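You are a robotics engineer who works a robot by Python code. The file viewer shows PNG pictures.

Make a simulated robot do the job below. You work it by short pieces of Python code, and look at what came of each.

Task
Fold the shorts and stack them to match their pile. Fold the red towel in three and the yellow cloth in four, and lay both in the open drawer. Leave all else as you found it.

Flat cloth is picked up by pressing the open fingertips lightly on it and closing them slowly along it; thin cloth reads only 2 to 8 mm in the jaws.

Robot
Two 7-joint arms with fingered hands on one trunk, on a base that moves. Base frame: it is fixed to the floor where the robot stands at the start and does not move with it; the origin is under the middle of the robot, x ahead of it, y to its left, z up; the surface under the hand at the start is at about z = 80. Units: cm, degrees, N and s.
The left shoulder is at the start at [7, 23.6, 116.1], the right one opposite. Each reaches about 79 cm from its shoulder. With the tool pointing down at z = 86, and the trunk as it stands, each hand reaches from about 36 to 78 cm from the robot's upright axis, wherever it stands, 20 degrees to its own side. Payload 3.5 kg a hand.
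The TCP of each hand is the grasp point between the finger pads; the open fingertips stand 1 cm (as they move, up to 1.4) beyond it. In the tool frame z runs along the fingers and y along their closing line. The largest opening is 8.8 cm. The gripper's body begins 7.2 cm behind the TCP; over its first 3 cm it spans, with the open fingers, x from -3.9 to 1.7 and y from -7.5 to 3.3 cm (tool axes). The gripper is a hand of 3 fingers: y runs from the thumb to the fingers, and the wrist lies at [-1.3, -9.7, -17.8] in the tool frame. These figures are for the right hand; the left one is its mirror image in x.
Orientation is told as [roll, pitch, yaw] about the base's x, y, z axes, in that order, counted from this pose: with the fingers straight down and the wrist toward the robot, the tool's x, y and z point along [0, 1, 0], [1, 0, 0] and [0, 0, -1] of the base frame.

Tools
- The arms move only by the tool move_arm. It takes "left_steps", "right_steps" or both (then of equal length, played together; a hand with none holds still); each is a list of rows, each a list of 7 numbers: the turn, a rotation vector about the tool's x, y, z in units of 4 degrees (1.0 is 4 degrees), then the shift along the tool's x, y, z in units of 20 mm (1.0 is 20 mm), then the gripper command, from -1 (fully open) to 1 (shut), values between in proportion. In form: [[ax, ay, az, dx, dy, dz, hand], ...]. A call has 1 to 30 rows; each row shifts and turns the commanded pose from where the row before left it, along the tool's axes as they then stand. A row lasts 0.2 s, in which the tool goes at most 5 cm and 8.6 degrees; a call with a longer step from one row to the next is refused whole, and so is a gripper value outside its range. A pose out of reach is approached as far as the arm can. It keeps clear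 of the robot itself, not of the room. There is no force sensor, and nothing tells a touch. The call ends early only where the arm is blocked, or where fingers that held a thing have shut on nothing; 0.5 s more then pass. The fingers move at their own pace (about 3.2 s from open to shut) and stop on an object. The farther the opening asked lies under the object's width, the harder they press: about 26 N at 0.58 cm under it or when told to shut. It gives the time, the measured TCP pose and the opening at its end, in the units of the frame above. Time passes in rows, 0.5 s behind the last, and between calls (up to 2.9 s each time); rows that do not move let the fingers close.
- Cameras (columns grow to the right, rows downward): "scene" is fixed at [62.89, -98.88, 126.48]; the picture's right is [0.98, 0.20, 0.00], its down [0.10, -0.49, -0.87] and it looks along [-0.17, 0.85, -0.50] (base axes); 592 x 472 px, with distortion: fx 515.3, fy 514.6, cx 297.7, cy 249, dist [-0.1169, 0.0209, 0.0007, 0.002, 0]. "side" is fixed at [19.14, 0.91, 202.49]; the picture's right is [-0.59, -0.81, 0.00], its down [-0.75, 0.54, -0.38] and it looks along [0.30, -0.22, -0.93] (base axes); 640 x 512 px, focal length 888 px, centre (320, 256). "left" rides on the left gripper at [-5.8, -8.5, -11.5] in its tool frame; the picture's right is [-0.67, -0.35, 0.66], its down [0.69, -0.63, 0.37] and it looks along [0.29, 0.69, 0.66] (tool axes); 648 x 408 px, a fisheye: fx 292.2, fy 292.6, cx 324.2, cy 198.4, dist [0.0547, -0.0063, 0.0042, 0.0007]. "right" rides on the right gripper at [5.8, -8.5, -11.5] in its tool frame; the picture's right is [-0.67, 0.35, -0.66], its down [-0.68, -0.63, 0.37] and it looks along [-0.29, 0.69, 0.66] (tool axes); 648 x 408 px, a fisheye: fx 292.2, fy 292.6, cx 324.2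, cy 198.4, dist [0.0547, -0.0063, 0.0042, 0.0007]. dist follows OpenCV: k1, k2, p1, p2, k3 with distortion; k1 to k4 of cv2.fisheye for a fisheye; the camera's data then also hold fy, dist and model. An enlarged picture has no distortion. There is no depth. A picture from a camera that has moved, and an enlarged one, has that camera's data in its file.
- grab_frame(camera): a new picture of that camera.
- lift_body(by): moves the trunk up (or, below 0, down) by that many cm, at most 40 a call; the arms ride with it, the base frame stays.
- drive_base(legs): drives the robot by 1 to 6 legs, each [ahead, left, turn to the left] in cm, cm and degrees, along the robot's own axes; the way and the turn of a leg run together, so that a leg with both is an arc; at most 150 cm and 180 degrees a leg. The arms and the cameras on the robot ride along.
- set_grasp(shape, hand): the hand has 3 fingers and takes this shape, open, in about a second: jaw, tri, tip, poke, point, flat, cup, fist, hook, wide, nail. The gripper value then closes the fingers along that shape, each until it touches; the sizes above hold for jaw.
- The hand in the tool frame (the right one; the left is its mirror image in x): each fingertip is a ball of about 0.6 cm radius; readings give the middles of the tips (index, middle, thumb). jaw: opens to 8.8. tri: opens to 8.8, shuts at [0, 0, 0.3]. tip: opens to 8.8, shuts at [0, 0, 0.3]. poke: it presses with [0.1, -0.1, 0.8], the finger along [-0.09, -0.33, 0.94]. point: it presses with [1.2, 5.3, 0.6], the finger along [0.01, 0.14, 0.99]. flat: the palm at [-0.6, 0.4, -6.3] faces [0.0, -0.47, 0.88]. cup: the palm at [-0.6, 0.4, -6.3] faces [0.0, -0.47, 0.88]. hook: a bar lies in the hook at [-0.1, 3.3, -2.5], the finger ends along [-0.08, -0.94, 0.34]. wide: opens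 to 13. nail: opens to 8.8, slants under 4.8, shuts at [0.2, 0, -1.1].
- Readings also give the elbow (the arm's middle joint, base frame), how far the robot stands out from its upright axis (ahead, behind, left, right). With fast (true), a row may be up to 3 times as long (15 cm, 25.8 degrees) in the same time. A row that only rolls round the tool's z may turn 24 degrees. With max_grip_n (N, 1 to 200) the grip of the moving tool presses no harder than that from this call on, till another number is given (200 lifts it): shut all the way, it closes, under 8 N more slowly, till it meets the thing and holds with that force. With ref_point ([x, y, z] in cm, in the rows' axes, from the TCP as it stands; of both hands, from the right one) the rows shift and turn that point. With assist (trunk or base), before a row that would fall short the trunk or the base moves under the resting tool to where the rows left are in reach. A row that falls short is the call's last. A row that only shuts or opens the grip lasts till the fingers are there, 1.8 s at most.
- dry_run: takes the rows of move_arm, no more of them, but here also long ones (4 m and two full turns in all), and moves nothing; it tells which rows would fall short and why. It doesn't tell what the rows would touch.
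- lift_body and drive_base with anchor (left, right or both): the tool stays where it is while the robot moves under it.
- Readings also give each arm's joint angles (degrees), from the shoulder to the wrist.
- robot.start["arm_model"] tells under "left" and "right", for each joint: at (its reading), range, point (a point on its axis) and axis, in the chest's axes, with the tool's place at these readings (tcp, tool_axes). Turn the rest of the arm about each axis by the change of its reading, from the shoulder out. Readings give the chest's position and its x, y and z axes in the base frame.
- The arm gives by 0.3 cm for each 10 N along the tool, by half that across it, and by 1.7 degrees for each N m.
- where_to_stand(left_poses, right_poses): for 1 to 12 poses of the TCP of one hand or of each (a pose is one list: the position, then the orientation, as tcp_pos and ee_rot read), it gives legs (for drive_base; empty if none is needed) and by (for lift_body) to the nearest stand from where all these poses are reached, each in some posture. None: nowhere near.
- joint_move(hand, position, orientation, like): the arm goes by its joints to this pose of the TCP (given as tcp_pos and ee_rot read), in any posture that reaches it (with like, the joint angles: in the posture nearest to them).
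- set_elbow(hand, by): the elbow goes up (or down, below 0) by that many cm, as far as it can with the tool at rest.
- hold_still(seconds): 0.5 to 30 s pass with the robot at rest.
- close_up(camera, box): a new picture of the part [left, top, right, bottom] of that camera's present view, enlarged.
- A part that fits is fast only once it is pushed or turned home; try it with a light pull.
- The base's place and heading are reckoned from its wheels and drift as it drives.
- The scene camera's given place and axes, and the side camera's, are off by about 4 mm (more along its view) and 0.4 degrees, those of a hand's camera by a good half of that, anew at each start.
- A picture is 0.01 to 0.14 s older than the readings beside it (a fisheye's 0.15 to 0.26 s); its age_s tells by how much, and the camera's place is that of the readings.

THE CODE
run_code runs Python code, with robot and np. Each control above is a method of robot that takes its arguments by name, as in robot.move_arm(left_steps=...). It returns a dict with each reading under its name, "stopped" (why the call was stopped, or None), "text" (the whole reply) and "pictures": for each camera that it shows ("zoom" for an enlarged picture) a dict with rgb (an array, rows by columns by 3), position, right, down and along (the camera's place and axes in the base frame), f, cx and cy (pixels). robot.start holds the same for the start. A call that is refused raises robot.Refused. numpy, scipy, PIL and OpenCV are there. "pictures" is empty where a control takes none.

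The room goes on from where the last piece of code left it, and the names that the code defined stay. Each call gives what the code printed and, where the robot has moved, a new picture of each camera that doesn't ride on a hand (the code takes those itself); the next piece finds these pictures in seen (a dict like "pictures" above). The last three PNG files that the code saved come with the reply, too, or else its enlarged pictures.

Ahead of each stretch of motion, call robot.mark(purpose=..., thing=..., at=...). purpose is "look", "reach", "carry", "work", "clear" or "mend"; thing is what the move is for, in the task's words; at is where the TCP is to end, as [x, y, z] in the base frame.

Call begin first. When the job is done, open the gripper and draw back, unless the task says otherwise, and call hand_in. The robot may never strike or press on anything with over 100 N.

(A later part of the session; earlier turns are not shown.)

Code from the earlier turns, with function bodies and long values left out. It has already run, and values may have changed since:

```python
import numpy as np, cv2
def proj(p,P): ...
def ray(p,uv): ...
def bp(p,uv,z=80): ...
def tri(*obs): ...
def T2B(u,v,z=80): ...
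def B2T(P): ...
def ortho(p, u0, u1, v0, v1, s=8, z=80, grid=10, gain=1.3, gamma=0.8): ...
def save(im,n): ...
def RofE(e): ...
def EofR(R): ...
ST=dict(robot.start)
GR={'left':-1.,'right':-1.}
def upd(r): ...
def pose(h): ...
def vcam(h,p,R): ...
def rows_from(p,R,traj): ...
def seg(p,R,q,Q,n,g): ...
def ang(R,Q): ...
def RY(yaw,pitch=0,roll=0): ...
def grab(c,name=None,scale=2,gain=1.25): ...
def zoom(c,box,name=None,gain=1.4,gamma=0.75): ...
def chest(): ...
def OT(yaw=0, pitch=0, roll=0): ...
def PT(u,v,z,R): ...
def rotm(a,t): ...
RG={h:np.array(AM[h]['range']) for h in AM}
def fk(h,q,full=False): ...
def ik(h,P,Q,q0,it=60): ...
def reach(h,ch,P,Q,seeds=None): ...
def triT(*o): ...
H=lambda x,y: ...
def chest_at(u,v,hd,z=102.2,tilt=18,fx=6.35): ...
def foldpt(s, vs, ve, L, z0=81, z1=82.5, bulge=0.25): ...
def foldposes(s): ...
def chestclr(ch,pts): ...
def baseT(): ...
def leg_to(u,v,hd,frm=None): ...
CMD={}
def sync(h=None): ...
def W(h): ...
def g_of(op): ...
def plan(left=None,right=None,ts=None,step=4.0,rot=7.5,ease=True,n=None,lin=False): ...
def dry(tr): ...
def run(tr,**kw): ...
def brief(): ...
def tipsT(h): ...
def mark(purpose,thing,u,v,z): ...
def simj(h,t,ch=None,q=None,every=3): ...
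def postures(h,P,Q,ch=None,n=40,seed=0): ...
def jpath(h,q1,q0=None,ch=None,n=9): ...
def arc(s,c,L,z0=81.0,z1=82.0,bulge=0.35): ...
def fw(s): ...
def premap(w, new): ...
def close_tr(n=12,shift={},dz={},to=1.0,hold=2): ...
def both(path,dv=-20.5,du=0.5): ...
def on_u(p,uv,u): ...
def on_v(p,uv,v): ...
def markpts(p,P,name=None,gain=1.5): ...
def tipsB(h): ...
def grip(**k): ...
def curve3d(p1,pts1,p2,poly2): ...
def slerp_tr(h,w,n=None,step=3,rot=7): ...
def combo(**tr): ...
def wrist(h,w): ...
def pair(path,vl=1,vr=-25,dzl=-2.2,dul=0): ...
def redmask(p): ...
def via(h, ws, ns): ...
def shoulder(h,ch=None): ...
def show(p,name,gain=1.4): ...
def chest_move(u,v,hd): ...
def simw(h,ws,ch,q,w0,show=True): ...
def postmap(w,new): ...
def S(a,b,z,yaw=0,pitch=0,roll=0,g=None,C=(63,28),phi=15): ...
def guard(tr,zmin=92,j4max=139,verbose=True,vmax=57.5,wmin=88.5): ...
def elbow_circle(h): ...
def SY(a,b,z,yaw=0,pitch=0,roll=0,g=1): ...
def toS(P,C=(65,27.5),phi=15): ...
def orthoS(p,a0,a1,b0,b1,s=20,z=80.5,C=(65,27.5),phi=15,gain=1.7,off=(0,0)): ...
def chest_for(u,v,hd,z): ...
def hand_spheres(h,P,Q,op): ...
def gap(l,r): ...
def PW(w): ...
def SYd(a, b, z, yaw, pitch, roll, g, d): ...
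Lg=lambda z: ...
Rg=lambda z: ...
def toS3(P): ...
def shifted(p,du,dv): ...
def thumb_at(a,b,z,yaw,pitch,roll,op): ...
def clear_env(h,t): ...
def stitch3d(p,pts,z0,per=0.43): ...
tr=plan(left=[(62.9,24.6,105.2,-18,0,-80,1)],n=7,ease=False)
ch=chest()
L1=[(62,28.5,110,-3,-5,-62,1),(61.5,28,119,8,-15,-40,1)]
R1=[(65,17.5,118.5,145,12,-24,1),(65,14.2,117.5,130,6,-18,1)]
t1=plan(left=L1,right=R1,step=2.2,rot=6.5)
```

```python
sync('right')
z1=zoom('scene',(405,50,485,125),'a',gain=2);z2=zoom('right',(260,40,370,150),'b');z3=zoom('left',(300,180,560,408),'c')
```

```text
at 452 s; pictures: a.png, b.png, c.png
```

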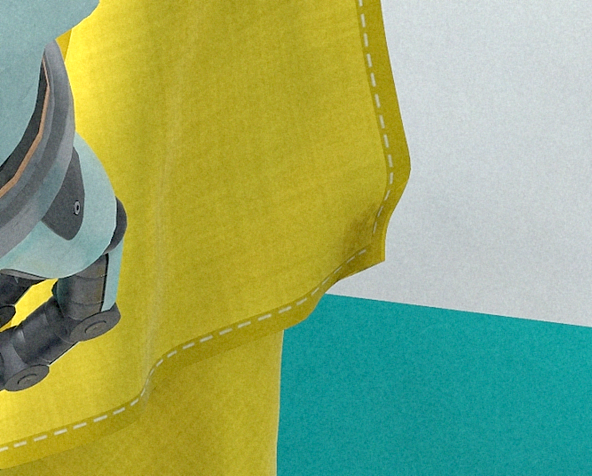

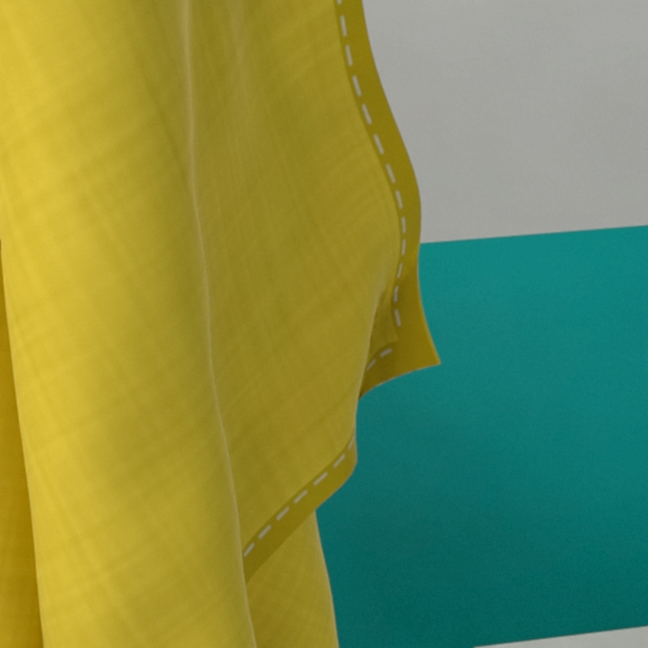

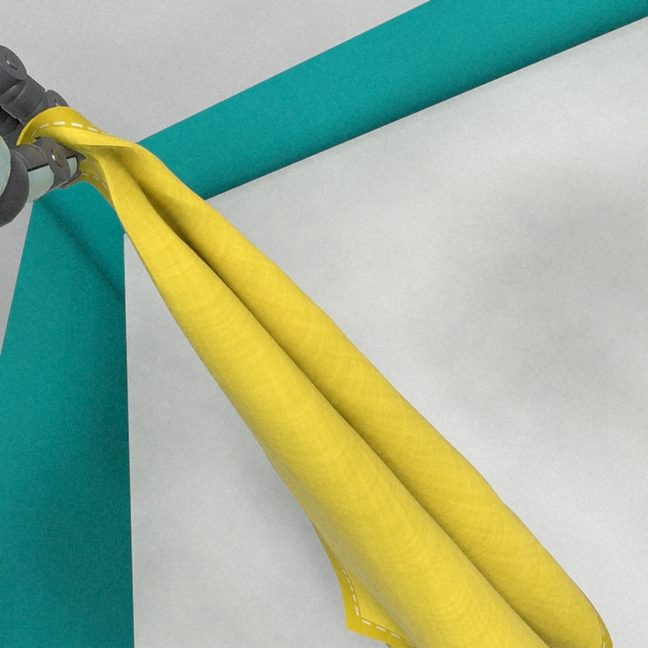

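```python
z1s=shifted(z1,0.1,0.8)
print('R',triT((z1s,(386,261)),(z2,(441,364))))
print('up');print(curve3d(z1s,[(388,220),(410,170),(398,90),(382,10)],z2,[(441,364),(425,320),(417,265),(421,215),(405,150),(380,85),(362,0)]))
print('down');print(curve3d(z1s,[(350,272),(325,293),(300,322),(230,348),(165,378)],z2,[(441,364),(400,374),(362,397),(356,430),(352,475),(320,507),(280,550),(247,585)]))
```

```text
R ([68.5, 25.7, 105.4], [0.1, 0.1])
up
[[ 68.2   26.5  106.5    0.01]
 [ 68.4   27.4  107.9    0.02]
 [ 67.7   27.3  110.1    0.  ]
 [ 67.    26.7  112.3    0.09]]
down
[[ 67.5   26.   105.     0.  ]
 [ 66.7   26.2  104.2    0.01]
 [ 66.4   25.2  103.5    0.01]
 [ 64.8   23.5  102.9    0.  ]
 [ 63.4   22.4  102.1    0.29]]
at 452 s; pictures: none, as the robot has not moved
```

```python
ch=chest()
def swivel(h,q,dz,ch=None):
    ch=ch or chest();q=np.array(q,float);P,Q=fk(h,q);z0=B2T(fk(h,q,True)[2][3]@ch[1].T+ch[0])[2]
    for k in range(300):
        p,R,pts,axs=fk(h,q,True);z=B2T(pts[3]@ch[1].T+ch[0])[2]
        if abs(z-z0-dz)<.3:break
        J=np.r_[np.cross(axs,p-pts).T,axs.T*25];n=np.linalg.svd(J)[2][-1]
        d=B2T(fk(h,q+n,True)[2][3]@ch[1].T+ch[0])[2]-z;q=ik(h,P,Q,q+n*np.sign(d*(z0+dz-z)))[0]
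    return q
for w in [(62,20,132.5,-50,-20,-10),(62,20,132.5,-50,-15,15),(62,20,132.5,-50,-10,25)]:
    q=simw('left',[w,SY(-8,14.3,118,4,-22,-8)],ch,ST['left_joint angles'],W('left')[:6])
for dz in (0,-12,-20):
    q0=swivel('right',ST['right_joint angles'],dz);print(dz,q0.round())
    simw('right',[(68,7,105.5,45,0,75),(65,12,106,45,0,78),SY(-8,-14.3,116,2,-12,10)],ch,q0,W('right')[:6])
```

```text
l [ 62  20 132 -50 -20 -10] q [ 105   22  -26   59  131 -100   18] elb [ 35  40 126] vmax 47 zl 126 j4 100 e 0.0
l [ 54  39 118  19 -22  -8] q [ 78  61 -38 123  83 -96  93] elb [ 19  56 119] vmax 56 zl 999 j4 123 e 0.0
l [ 62  20 132 -50 -15  15] q [107  26 -32  76 112 -96  20] elb [ 34  42 127] vmax 47 zl 999 j4 99 e 0.0
l [ 54  39 118  19 -22  -8] q [ 78  61 -38 123  83 -96  93] elb [ 19  56 119] vmax 56 zl 999 j4 123 e 0.0
l [ 62  20 132 -50 -10  25] q [109  26 -35  79 107 -99  21] elb [ 34  41 128] vmax 47 zl 999 j4 99 e 0.0
l [ 54  39 118  19 -22  -8] q [ 78  62 -38 123  83 -95  93] elb [ 19  56 119] vmax 56 zl 999 j4 123 e 0.0
0 [ 52. 102. -51. 118. 163. -48.   3.]
r [ 68   7 106  45   0  75] q [ 27  74 -21  99 162 -53  18] elb [ 54 -33 109] vmax -33 zl 109 j4 112 e 0.0
r [ 65  12 106  45   0  78] q [ 31  70 -27 105 155 -42  21] elb [ 55 -31 108] vmax -31 zl 108 j4 105 e 0.0
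r [ 61  12 116  17 -12  10] q [ 103   78  -65  137  102 -107  134] elb [ 59 -23 129] vmax -23 zl 111 j4 139 e 0.0
-12 [ 20.  79.  -3. 116. 140. -70.  34.]
r [ 68   7 106  45   0  75] q [ 23  63  -8  99 147 -63  33] elb [ 53 -32 104] vmax -32 zl 104 j4 111 e 0.0
r [ 65  12 106  45   0  78] q [ 26  59 -13 105 139 -53  37] elb [ 54 -30 103] vmax -30 zl 103 j4 105 e 0.0
r [ 61  12 116  17 -12  10] q [  93   74  -52  137  105 -116  136] elb [ 60 -23 126] vmax -23 zl 105 j4 138 e 0.0
-20 [ 21.  61.   8. 116. 134. -91.  50.]
r [ 68   7 106  45   0  75] q [ 23  47   7  99 135 -81  49] elb [ 52 -27  98] vmax -27 zl 98 j4 111 e 0.0
r [ 65  12 106  45   0  78] q [ 24  42   2 105 126 -73  53] elb [ 51 -25  96] vmax -25 zl 96 j4 105 e 0.0
r [ 61  12 116  17 -12  10] q [  86   71  -44  137  108 -124  138] elb [ 61 -22 123] vmax -22 zl 97 j4 137 e 0.0
at 452 s; pictures: none, as the robot has not moved
```

```python
tr=plan(left=[(61,21,132.5,-52,-15,15,1)],right=[(69,5.5,106,42,0,76,g_of(4.2))],step=1.5,rot=5)
if guard(tr) and dry(tr):
    mark('mend','yellow cloth',69,5.5,106)
    r=run(tr);r=upd(robot.hold_still(seconds=2.5));brief()
    a=grab('right','a');zs=zoom('side',(60,130,300,330),'b',gain=1.7)
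```

```text
left elbow low 999 wrist low 143 vmax 47 j4 101 lim 43 err 0.0 end [105.  28. -31.  77. 115. -98.  19.] [ 34.  43. 127.] OK
right elbow low 109 wrist low 109 vmax -12 j4 116 lim 2 err 0.0 end [ 23.  74. -17.  99. 162. -53.  19.] [ 53. -34. 109.] OK
14 rows: every row is in reach
left cmd [ 61.   21.  132.5 -52.  -15.   15.    1. ] err [ 0.01 -0.06 -0.06] 0.3 open 0.0 J [106  28 -31  79 115 -98  20] elb [ 34.  43. 127.]
right cmd [ 69.    5.5 106.   42.    0.   76.    0. ] err [0.03 0.09 0.  ] 0.3 open 4.29 J [ 22  75 -16 100 162 -52  19] elb [ 53. -34. 109.]
at 460 s; pictures: scene, side, a.png, b.png
```

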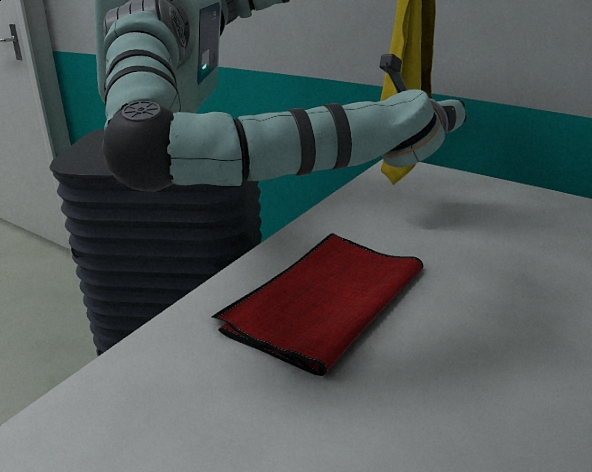

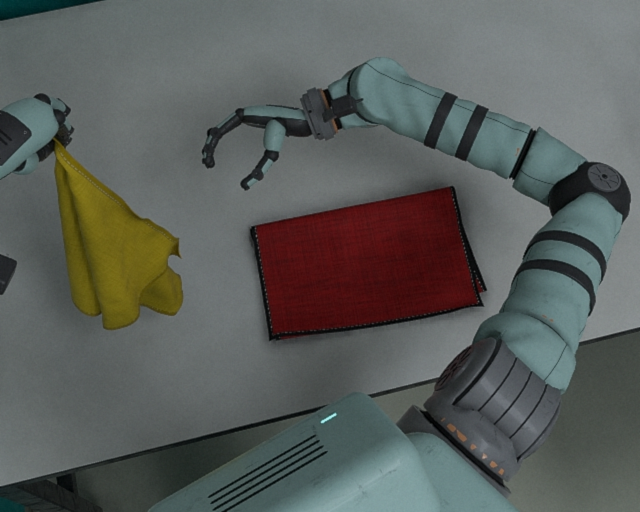

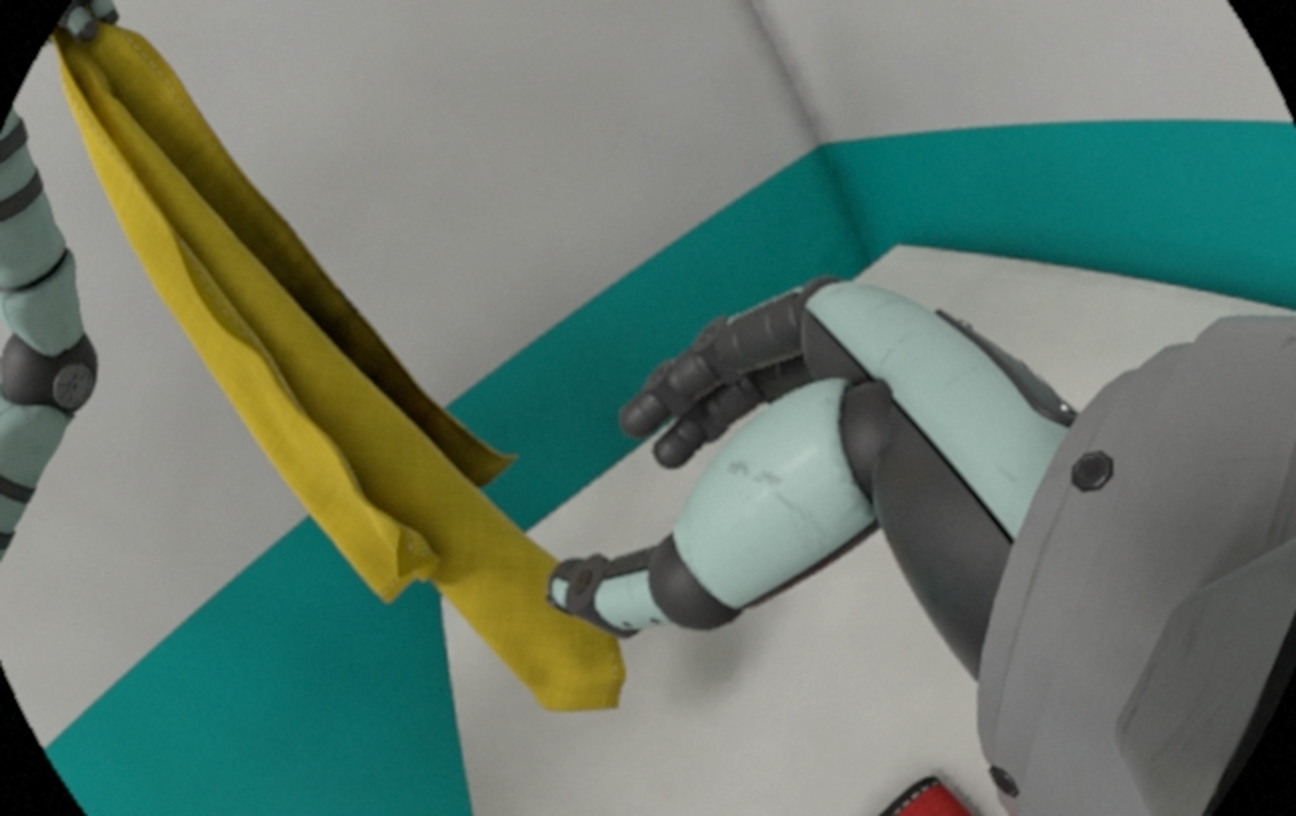

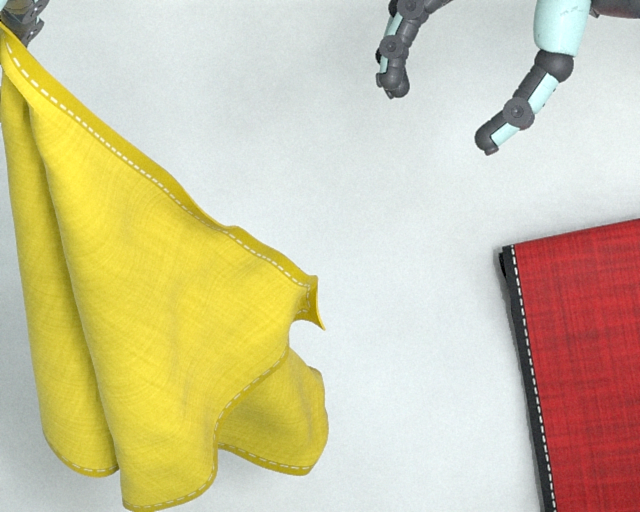

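```python
z2=zoom('right',(160,225,250,315),'a');z3=zoom('side',(135,210,205,280),'b',gain=1.7);z4=zoom('left',(400,150,648,408),'c')
```

```text
at 460 s; pictures: a.png, b.png, c.png
```

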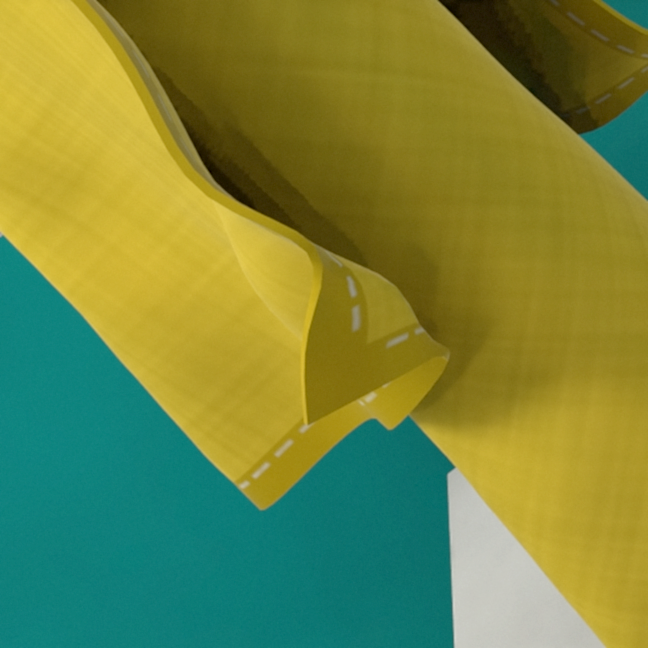

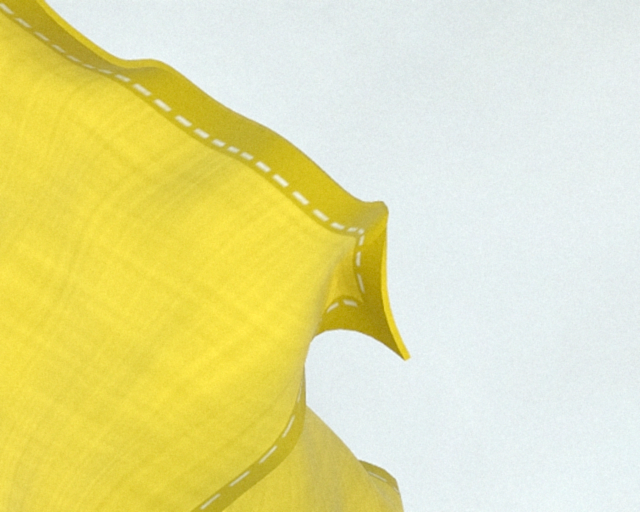

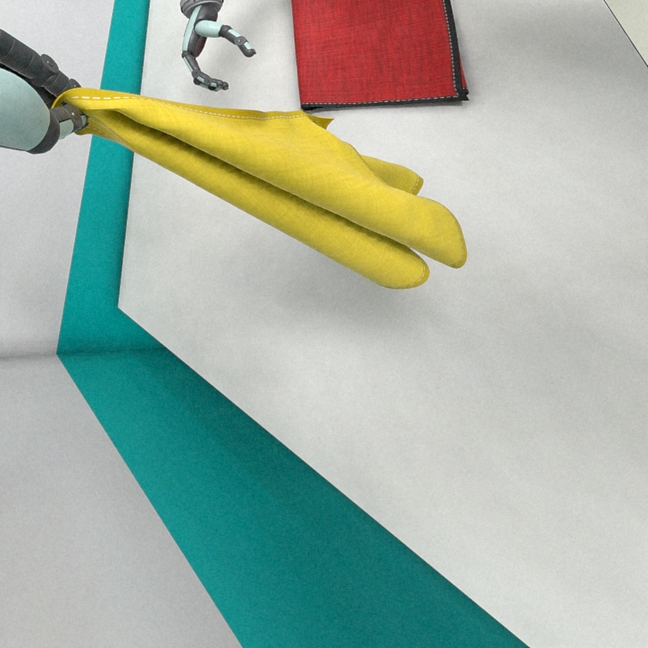

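```python
z3s=shifted(z3,0.1,0.8)
print('R',triT((z2,(305,425)),(z3s,(409,358))),triT((z2,(305,425)),(z4,(334,119))))
print('up');print(curve3d(z2,[(303,360),(318,262),(290,232),(220,190),(175,130),(110,20)],z3s,[(409,358),(392,310),(386,260),(386,205),(350,192),(290,140),(220,100),(160,62),(110,55),(50,10)]))
print('down');print(curve3d(z2,[(370,390),(445,355),(425,395),(390,428),(372,420),(320,462),(263,510)],z3s,[(409,358),(375,338),(345,329),(315,340),(305,370),(305,420),(295,455),(260,480),(225,510)]))
```

```text
R ([59.7, 13.4, 104.4], [0.05, 0.05]) ([59.9, 13.3, 104.5], [0.1, 0.1])
up
[[ 60.3   13.4  105.2    0.  ]
 [ 61.4   13.2  106.3    0.01]
 [ 61.4   13.3  106.8    0.  ]
 [ 61.1   13.4  107.7    0.01]
 [ 61.2   13.7  108.6    0.  ]
 [ 61.4   14.3  110.     0.  ]]
down
[[ 60.4   14.   104.     0.  ]
 [ 60.9   15.   103.2    0.18]
 [ 60.7   14.2  103.4    0.  ]
 [ 60.3   13.7  103.5    0.  ]
 [ 59.5   15.4  102.9    0.  ]
 [ 59.7   13.3  104.     0.28]
 [ 59.2   13.1  104.3    0.98]]
at 460 s; pictures: none, as the robot has not moved
```

```python
g=g_of(4.6)
tr=plan(right=[(63.4,10,105.2,35,0,77,g),(60.7,14.6,105.1,33,0,78,g)],step=1.8)
if guard(tr) and dry(tr):
    mark('mend','yellow cloth',60.7,14.6,105.1)
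    r=run(tr);brief()
    z2=zoom('right',(220,150,390,320),'a');z3=zoom('side',(125,190,245,310),'b',gain=1.7)
```

```text
right elbow low 109 wrist low 108 vmax -5 j4 124 lim 3 err 0.0 end [ 34.  79. -41. 124. 136.  -6.  24.] [ 55. -33. 112.] OK
9 rows: every row is in reach
left cmd [ 61.   21.  132.5 -52.  -15.   15.    1. ] err [ 0.01 -0.07 -0.06] 0.3 open 0.0 J [106  28 -31  78 115 -98  20] elb [ 34.  43. 127.]
right cmd [ 60.7  14.6 105.1  33.    0.   78.   -0. ] err [-0.02  0.01  0.11] 0.6 open 4.49 J [ 31  77 -36 125 120  -8  39] elb [ 55. -33. 111.]
at 462 s; pictures: scene, side, a.png, b.png
```

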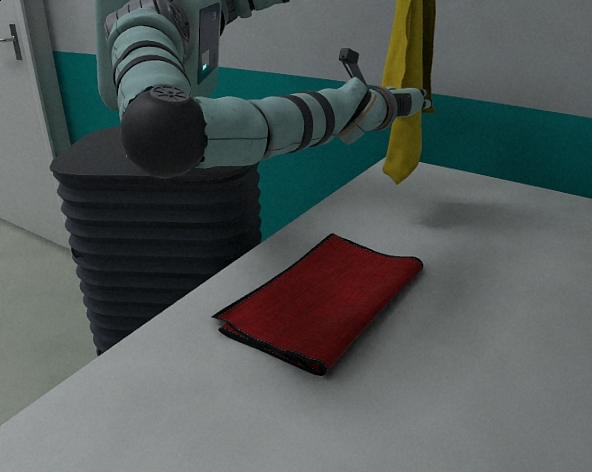

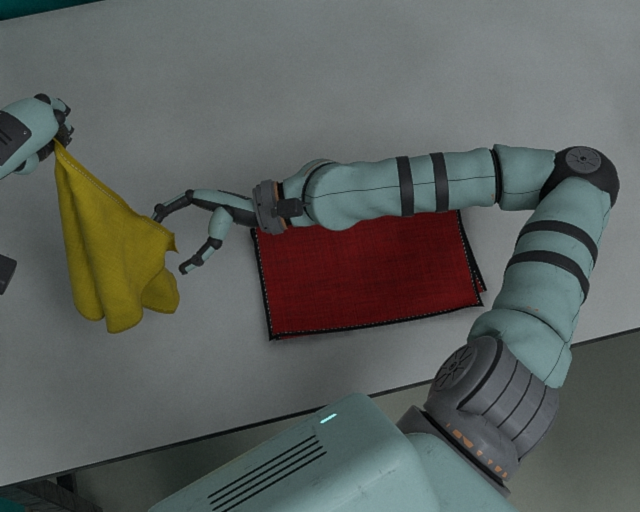

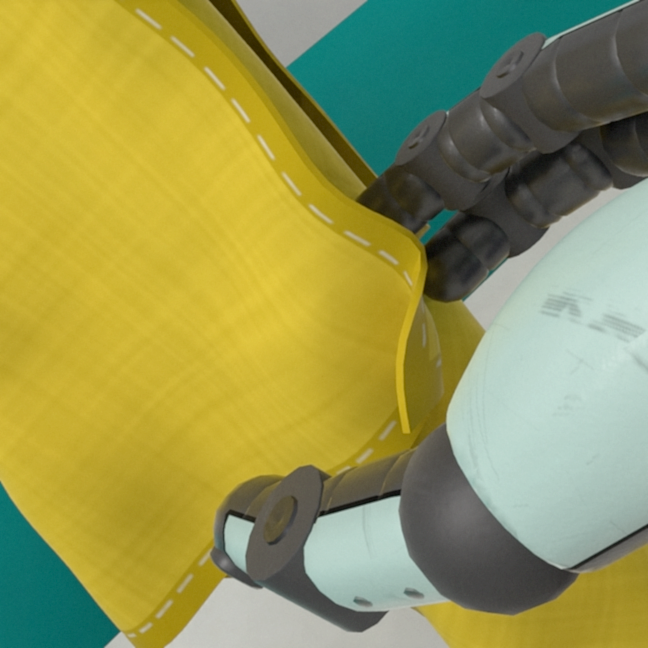

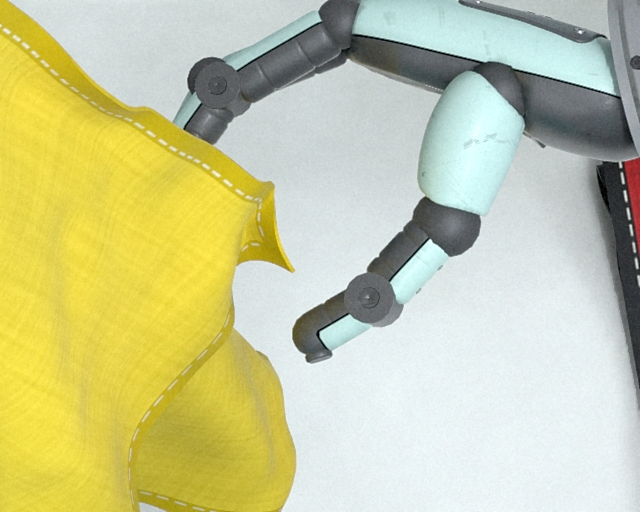

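```python
tr=plan(right=[(60.5,15.2,105.1,33,0,78,1)],n=9,ease=False);tr['right']+=[tr['right'][-1]]
r=run(tr);brief()
z2=zoom('right',(220,150,390,320),'a');z3=zoom('side',(125,190,245,310),'b',gain=1.7)
```

```text
left cmd [ 61.   21.  132.5 -52.  -15.   15.    1. ] err [ 0.   -0.05 -0.06] 0.3 open 0.0 J [106  28 -31  78 115 -98  20] elb [ 34.  43. 127.]
right cmd [ 60.5  15.2 105.1  33.    0.   78.    1. ] err [-0.    0.09  0.01] 0.5 open 0.59 J [ 35  78 -40 125 119  -5  40] elb [ 55. -33. 111.]
at 467 s; pictures: scene, side, a.png, b.png
```

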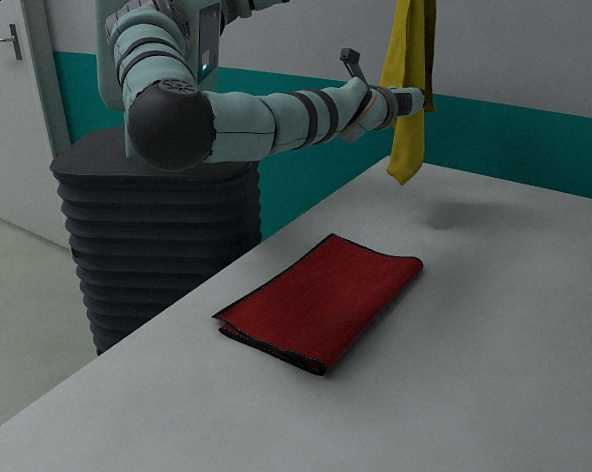

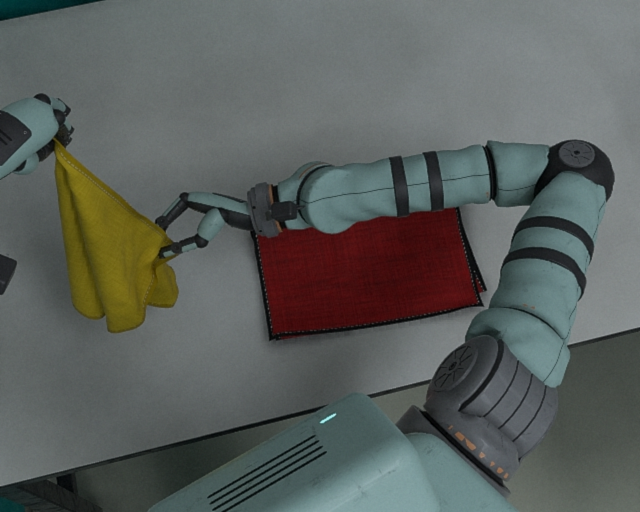

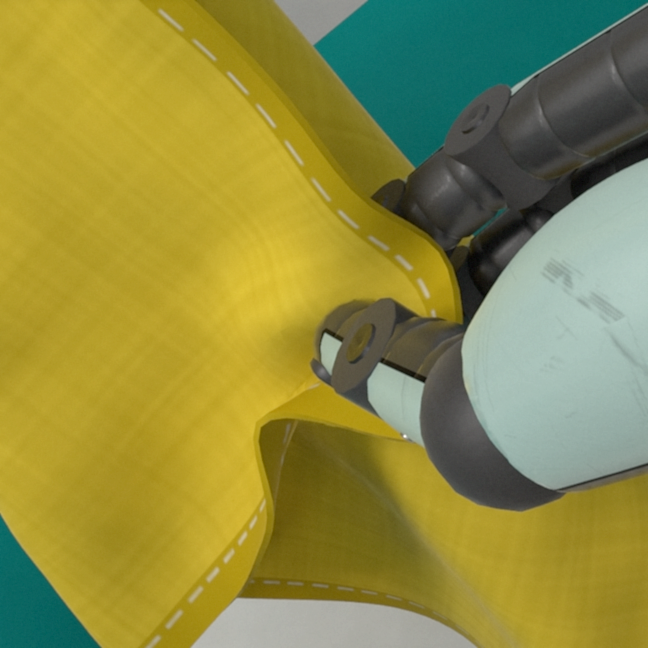

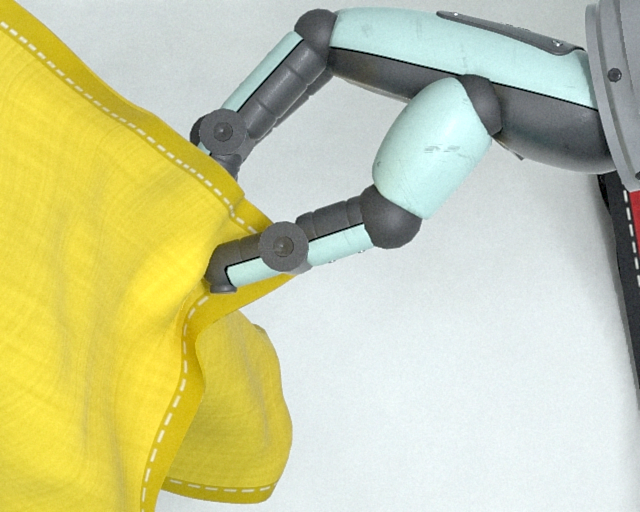

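```python
CY=(53.7,27.0);PH=20
def SY(a,b,z,yaw=0,pitch=0,roll=0,g=1): return S(a,b,z,yaw,pitch,roll,g,C=CY,phi=PH)
def toS(P):
    f=np.radians(PH);P=np.atleast_2d(P);d=P[:,:2]-CY;return np.c_[d@[np.cos(f),np.sin(f)],d@[-np.sin(f),np.cos(f)]].round(2)
new=np.array([6.5,3.0,31.]);chn=chest_move(*new)
Lh=SY(-10.5,15,115,4,-18,-8);Rh=SY(-10.5,-15,115,2,-4,10)
lp=premap(Lh,new);rp=premap(Rh,new);print(np.round(lp,1),np.round(rp,1))
qL=simw('left',[(56,30,124,-10,-20,0),lp],chest(),ST['left_joint angles'],W('left')[:6]);qR=simw('right',[(59,11,109,28,0,45),rp],chest(),ST['right_joint angles'],W('right')[:6])
Lw=[SY(9,15,96,2,-12,-8),SY(-6.5,15,83,0,-30,-10),SY(-7.5,15.5,79.5,-30,-50,0),SY(-6.5,12,89,-65,-15,20),SY(-6.5,0,96,-85,0,25),SY(-6.5,-15,83,-92,12,15)]
Rw=[SY(9,-15,96,2,-6,10),SY(-6.5,-15,83,2,-30,12),SY(0,0,92,30,-10,0),SY(6.3,15,81,40,-4,0),SY(6.3,12,89,70,-10,0),SY(6.3,0,96,90,-15,5),SY(6.3,-15,83,100,-30,0)]
simw('left',Lw,chn,qL,np.array(Lh[:6]));simw('right',Rw,chn,qR,np.array(Rh[:6]))
```

```text
[ 47.8  38.  115.   23.2 -18.   -8.    1. ] [ 57.7   9.7 115.   21.2  -4.   10.    1. ]
l [ 56  30 124 -10 -20   0] q [ 90  49 -36 111  97 -94  68] elb [ 26  52 122] vmax 52 zl 999 j4 111 e 0.0
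l [ 48  38 115  23 -18  -8] q [  78   69  -40  136   89 -102  108] elb [ 16  57 120] vmax 57 zl 999 j4 136 e 0.0
r [ 59  11 109  28   0  45] q [ 137   90 -145  136  162   12   -4] elb [ 54 -29 133] vmax -29 zl 118 j4 136 e 3.4
r [ 58  10 115  21  -4  10] q [ 138   77 -145  142  162   52  -38] elb [ 55 -23 136] vmax -23 zl 133 j4 142 e 16.2
l [ 57  44  96  22 -12  -8] q [ 67  40 -51  86  58 -68  70] elb [ 16  50 108] vmax 56 zl 999 j4 133 e 0.0
l [ 42  39  83  20 -30 -10] q [ 26  46 -49 114  -2 -50  89] elb [-1 48 96] vmax 51 zl 999 j4 114 e 0.0
l [ 41  39  80 -10 -50   0] q [  7  27 -21  93 -61  22  73] elb [-6 38 89] vmax 48 zl 999 j4 112 e 0.0
l [ 43  36  89 -45 -15  20] q [  93   61 -114  113  -20  -14   95] elb [ 12  54 121] vmax 56 zl 999 j4 113 e 0.0
l [ 48  25  96 -65   0  25] q [ 126   36 -128  110   -7   -6   93] elb [ 22  42 134] vmax 53 zl 999 j4 113 e 0.0
l [ 53  11  83 -72  12  15] q [ 120   -8 -135   69   -2   15   98] elb [ 30  24 123] vmax 40 zl 999 j4 106 e 0.0
r [67 16 96 22 -6 10] q [ 118   56 -145  101  162   24  -13] elb [ 52 -13 131] vmax -13 zl 131 j4 142 e 14.5
r [ 53  11  83  22 -30  12] q [  95   34 -145  125  134  117  -51] elb [ 53  -4 118] vmax -4 zl 118 j4 125 e 5.2
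r [ 54  27  92  50 -10   0] q [  45   22  -38  108  162   99 -170] elb [45 -9 96] vmax -5 zl 94 j4 125 e 1.5
r [54 43 81 60 -4  0] q [  62  -13  -23   38  162   55 -170] elb [ 37   8 101] vmax 8 zl 95 j4 102 e 3.8
r [ 56  40  89  90 -10   0] q [  51    7  -46   81  162   63 -170] elb [41 -1 96] vmax 6 zl 96 j4 81 e 14.0
r [ 60  29  96 110 -15   5] q [  52   34  -58  114  162   73 -170] elb [ 46 -16  96] vmax -4 zl 95 j4 114 e 23.9
r [ 65  15  83 120 -30   0] q [ 57  37 -45  35 162 -95 -76] elb [ 51 -12 103] vmax -11 zl 96 j4 115 e 24.0
at 467 s; pictures: none, as the robot has not moved
```

```python
import inspect
print(CMD, GR)
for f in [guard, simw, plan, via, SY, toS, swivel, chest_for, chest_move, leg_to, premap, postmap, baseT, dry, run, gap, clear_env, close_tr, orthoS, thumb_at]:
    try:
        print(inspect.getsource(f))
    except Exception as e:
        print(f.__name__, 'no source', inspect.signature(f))
ps=grab('scene','s.png'); pd=grab('side','d.png')
```

```text
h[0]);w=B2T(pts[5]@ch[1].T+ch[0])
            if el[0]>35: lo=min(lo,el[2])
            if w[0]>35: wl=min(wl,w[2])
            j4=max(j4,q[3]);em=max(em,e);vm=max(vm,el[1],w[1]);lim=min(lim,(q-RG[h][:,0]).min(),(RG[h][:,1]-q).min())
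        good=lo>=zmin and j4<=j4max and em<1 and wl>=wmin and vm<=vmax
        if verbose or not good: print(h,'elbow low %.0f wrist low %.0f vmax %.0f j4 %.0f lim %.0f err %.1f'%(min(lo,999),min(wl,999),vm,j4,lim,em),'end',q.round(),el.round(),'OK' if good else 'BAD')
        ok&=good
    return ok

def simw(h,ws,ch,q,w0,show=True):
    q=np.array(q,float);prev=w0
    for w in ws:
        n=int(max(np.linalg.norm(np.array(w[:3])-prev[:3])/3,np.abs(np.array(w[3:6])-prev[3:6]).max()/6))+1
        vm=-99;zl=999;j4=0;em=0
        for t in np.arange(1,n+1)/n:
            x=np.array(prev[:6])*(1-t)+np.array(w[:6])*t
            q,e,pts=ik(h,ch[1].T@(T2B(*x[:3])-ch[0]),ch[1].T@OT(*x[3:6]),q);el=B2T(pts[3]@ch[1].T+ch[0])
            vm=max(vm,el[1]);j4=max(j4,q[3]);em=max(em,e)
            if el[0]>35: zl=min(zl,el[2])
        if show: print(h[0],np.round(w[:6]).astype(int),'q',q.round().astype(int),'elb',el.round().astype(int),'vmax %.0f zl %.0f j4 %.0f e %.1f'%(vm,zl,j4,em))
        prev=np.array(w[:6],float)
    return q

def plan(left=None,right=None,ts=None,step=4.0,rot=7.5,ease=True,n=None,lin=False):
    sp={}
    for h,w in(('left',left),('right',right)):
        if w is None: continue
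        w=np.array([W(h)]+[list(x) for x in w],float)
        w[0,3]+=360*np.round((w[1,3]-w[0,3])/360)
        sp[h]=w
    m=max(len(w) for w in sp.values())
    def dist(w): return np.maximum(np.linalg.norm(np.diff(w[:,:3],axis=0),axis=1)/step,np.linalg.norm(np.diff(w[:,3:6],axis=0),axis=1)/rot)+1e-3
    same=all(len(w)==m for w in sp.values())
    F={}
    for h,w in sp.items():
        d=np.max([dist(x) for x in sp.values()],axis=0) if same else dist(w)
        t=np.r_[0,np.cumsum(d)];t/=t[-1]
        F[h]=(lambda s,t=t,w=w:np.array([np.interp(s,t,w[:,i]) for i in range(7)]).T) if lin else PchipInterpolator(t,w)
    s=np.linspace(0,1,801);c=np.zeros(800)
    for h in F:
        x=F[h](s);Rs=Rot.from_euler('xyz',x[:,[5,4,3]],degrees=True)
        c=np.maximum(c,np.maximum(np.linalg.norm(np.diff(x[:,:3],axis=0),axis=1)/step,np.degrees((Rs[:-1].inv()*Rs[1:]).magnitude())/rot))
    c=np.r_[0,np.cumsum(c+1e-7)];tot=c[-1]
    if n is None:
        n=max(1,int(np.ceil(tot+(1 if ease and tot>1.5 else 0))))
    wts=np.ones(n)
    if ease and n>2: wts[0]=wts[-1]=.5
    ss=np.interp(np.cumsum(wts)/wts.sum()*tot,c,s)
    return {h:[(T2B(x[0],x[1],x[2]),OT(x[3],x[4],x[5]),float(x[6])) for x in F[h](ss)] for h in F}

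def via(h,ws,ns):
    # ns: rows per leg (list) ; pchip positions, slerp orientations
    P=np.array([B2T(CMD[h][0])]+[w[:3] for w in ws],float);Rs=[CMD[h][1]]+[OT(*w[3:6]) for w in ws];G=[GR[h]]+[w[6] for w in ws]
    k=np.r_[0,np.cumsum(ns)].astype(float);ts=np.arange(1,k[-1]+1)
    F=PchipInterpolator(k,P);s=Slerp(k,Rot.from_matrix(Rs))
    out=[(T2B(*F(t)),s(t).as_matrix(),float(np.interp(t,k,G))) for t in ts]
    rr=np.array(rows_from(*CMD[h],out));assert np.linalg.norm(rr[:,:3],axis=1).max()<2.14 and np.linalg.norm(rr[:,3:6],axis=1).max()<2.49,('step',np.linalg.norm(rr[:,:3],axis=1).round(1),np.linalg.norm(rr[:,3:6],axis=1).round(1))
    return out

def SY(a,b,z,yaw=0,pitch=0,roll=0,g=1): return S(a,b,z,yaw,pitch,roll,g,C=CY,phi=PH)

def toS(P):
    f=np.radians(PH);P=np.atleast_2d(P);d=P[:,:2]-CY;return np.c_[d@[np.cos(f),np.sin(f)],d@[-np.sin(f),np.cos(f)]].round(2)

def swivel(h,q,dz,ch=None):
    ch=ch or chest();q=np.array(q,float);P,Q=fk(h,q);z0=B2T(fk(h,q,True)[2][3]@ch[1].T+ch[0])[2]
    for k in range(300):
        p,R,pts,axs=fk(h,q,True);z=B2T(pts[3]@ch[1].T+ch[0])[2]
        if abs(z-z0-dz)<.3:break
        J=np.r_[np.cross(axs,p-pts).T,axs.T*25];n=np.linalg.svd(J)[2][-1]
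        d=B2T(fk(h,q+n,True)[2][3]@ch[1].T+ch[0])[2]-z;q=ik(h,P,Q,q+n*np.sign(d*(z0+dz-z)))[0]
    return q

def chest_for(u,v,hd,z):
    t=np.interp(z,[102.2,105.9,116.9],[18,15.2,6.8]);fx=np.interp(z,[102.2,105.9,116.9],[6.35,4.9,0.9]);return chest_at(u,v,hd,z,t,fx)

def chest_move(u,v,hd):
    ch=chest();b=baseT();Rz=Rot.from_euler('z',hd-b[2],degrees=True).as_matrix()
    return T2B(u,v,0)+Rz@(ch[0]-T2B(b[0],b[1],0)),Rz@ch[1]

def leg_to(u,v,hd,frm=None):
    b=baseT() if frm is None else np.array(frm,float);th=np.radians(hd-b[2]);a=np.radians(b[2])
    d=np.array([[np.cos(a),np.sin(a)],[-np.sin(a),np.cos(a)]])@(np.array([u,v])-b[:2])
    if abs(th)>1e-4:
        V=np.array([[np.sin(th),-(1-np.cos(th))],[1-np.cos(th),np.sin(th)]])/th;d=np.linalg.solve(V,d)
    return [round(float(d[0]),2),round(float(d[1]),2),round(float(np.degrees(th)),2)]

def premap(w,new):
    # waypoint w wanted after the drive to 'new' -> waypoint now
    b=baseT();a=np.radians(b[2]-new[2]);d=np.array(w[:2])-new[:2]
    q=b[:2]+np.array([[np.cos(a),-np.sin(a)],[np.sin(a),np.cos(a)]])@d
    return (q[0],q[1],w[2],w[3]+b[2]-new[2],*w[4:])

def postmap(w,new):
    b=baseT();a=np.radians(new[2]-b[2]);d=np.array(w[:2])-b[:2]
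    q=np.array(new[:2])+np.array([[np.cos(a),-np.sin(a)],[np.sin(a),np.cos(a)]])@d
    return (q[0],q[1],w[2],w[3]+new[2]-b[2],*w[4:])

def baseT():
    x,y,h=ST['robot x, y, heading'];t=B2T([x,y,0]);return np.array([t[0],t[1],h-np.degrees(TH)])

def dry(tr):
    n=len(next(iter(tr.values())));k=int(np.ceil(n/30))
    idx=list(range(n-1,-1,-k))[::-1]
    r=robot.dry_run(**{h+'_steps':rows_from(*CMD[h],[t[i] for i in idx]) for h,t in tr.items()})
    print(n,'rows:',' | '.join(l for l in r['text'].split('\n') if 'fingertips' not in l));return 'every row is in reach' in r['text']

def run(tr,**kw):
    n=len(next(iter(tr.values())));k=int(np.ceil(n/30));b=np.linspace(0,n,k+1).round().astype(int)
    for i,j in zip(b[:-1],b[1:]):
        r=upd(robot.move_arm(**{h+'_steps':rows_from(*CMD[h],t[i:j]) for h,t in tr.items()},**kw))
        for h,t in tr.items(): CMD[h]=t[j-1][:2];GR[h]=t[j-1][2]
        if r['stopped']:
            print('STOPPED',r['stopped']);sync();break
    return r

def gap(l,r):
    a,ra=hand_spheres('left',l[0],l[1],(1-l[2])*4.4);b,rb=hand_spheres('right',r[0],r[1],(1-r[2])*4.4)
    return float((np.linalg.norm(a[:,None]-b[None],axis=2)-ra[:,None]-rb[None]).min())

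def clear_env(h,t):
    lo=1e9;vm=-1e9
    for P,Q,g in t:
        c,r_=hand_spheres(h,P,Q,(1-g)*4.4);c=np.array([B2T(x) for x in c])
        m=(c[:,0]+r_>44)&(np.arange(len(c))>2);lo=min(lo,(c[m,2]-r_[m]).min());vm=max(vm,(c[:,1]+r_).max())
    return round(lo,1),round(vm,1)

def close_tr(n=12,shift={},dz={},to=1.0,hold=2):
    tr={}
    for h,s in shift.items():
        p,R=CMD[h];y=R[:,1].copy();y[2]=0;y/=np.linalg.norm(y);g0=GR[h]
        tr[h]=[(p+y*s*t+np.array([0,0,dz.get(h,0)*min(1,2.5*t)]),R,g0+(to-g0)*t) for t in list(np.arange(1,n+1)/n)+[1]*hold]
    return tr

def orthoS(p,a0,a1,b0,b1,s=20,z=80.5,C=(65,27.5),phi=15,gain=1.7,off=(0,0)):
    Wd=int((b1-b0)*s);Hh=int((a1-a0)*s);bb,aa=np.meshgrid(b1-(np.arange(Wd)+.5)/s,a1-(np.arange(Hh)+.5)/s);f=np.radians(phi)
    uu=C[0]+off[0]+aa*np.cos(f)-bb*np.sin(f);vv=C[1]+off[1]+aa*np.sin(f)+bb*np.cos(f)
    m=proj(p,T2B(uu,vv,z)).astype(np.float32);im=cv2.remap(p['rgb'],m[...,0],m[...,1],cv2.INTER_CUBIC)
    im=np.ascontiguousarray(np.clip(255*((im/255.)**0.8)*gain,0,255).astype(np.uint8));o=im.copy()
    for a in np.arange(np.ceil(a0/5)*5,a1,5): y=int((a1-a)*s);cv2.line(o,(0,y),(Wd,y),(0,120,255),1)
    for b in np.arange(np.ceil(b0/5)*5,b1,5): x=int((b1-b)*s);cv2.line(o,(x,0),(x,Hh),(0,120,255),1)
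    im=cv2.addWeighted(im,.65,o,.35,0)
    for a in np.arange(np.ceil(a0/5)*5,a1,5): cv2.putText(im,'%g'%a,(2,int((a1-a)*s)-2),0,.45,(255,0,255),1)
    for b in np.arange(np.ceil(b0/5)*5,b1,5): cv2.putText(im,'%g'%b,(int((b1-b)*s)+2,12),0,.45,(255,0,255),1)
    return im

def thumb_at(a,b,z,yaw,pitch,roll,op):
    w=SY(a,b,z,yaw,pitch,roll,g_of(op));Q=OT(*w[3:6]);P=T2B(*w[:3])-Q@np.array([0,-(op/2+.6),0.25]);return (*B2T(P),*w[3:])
at 467 s; pictures: s.png.png, d.png.png
```

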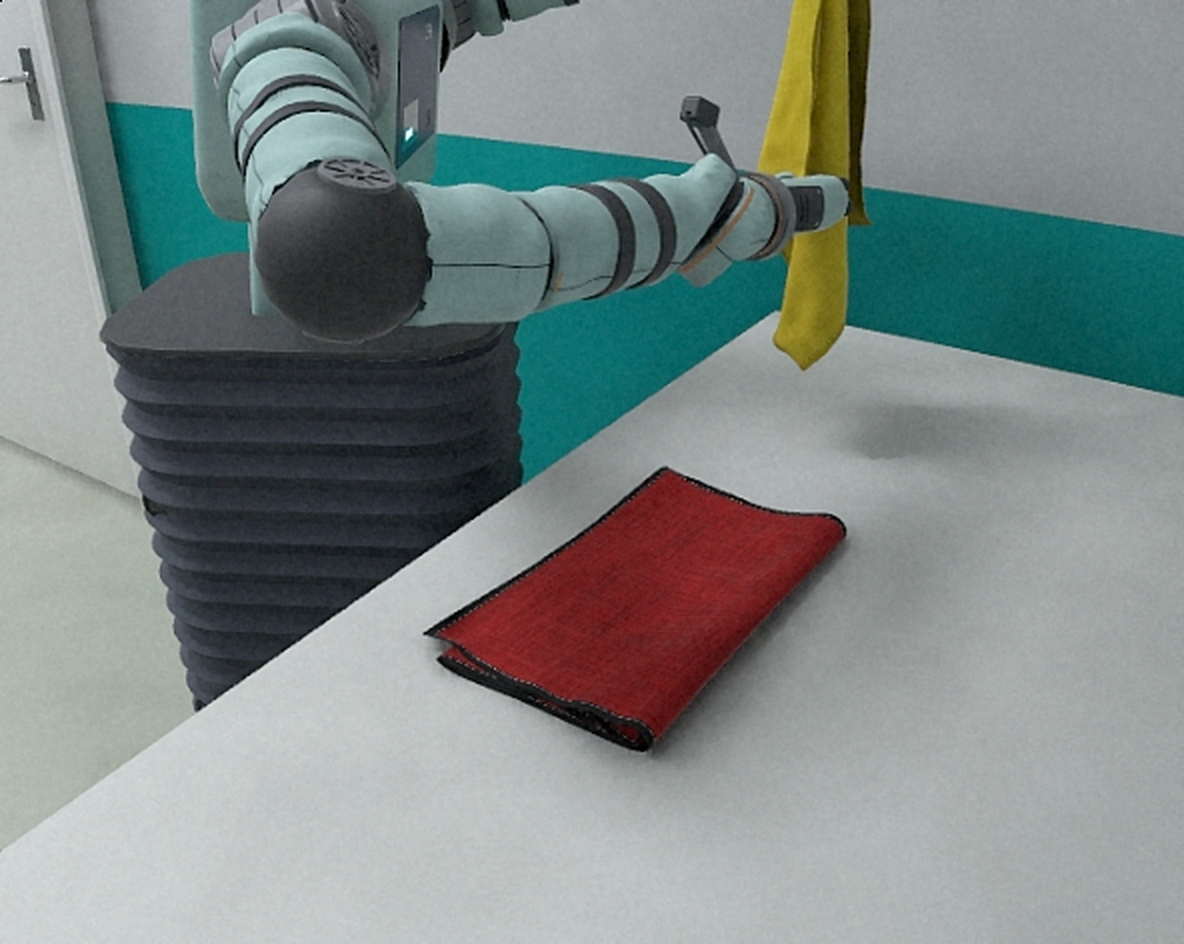

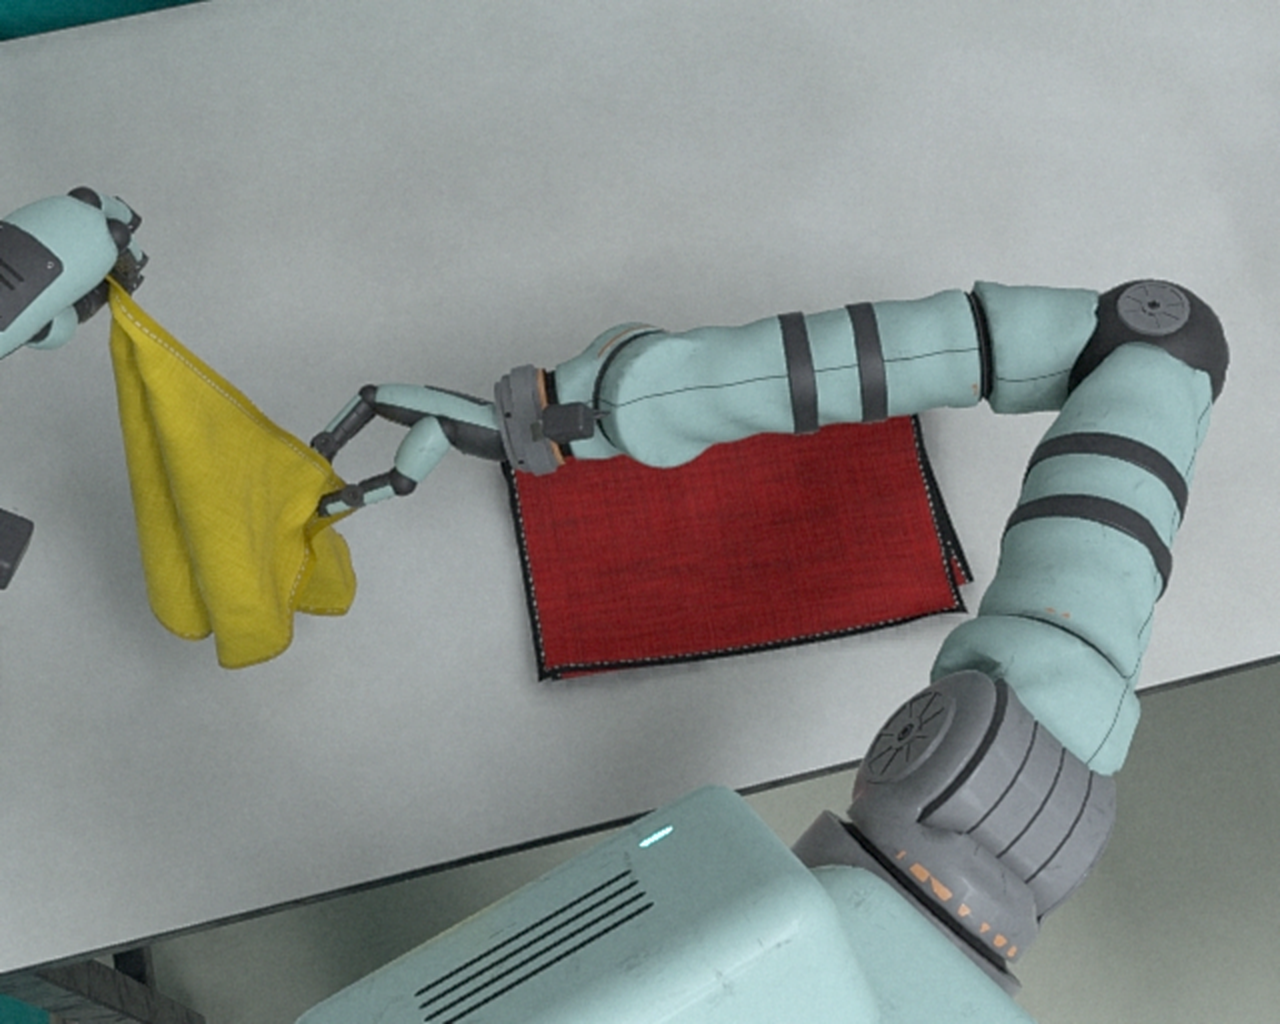

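```python
print(RG); print(ST.keys()); print(W('left'),W('right'))
```

```text
{'left': array([[ -66.,  170.],
       [ -23.,  147.],
       [-147.,  147.],
       [   2.,  144.],
       [-164.,  164.],
       [-164.,  164.],
       [-172.,  172.]]), 'right': array([[ -66.,  170.],
       [ -23.,  147.],
       [-147.,  147.],
       [   2.,  144.],
       [-164.,  164.],
       [-164.,  164.],
       [-172.,  172.]])}
dict_keys(['stopped', 'text', 'time_s', 'left_tcp_pos', 'left_ee_rot', 'left_opening', 'left_shape', 'left_fingertips', 'left_joint angles', 'left_elbow', 'right_tcp_pos', 'right_ee_rot', 'right_opening', 'right_shape', 'right_fingertips', 'right_joint angles', 'right_elbow', 'trunk travel left (down, up)', 'robot x, y, heading', 'stands out', 'chest position', 'chest axes', 'pictures', 'arm_model', "right joints allow a turn about the tool's z of", "left joints allow a turn about the tool's z of", 'stopped in row 10 (left hand)', 'stopped in row 4 (left hand)', 'stopped in row 15 (left hand)', 'left hand out of reach, approached as far as the arm can'])
[ 61.   21.  132.5 -52.  -15.   15.    1. ] [ 60.5  15.2 105.1  33.    0.   78.    1. ]
at 467 s; pictures: none, as the robot has not moved
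```

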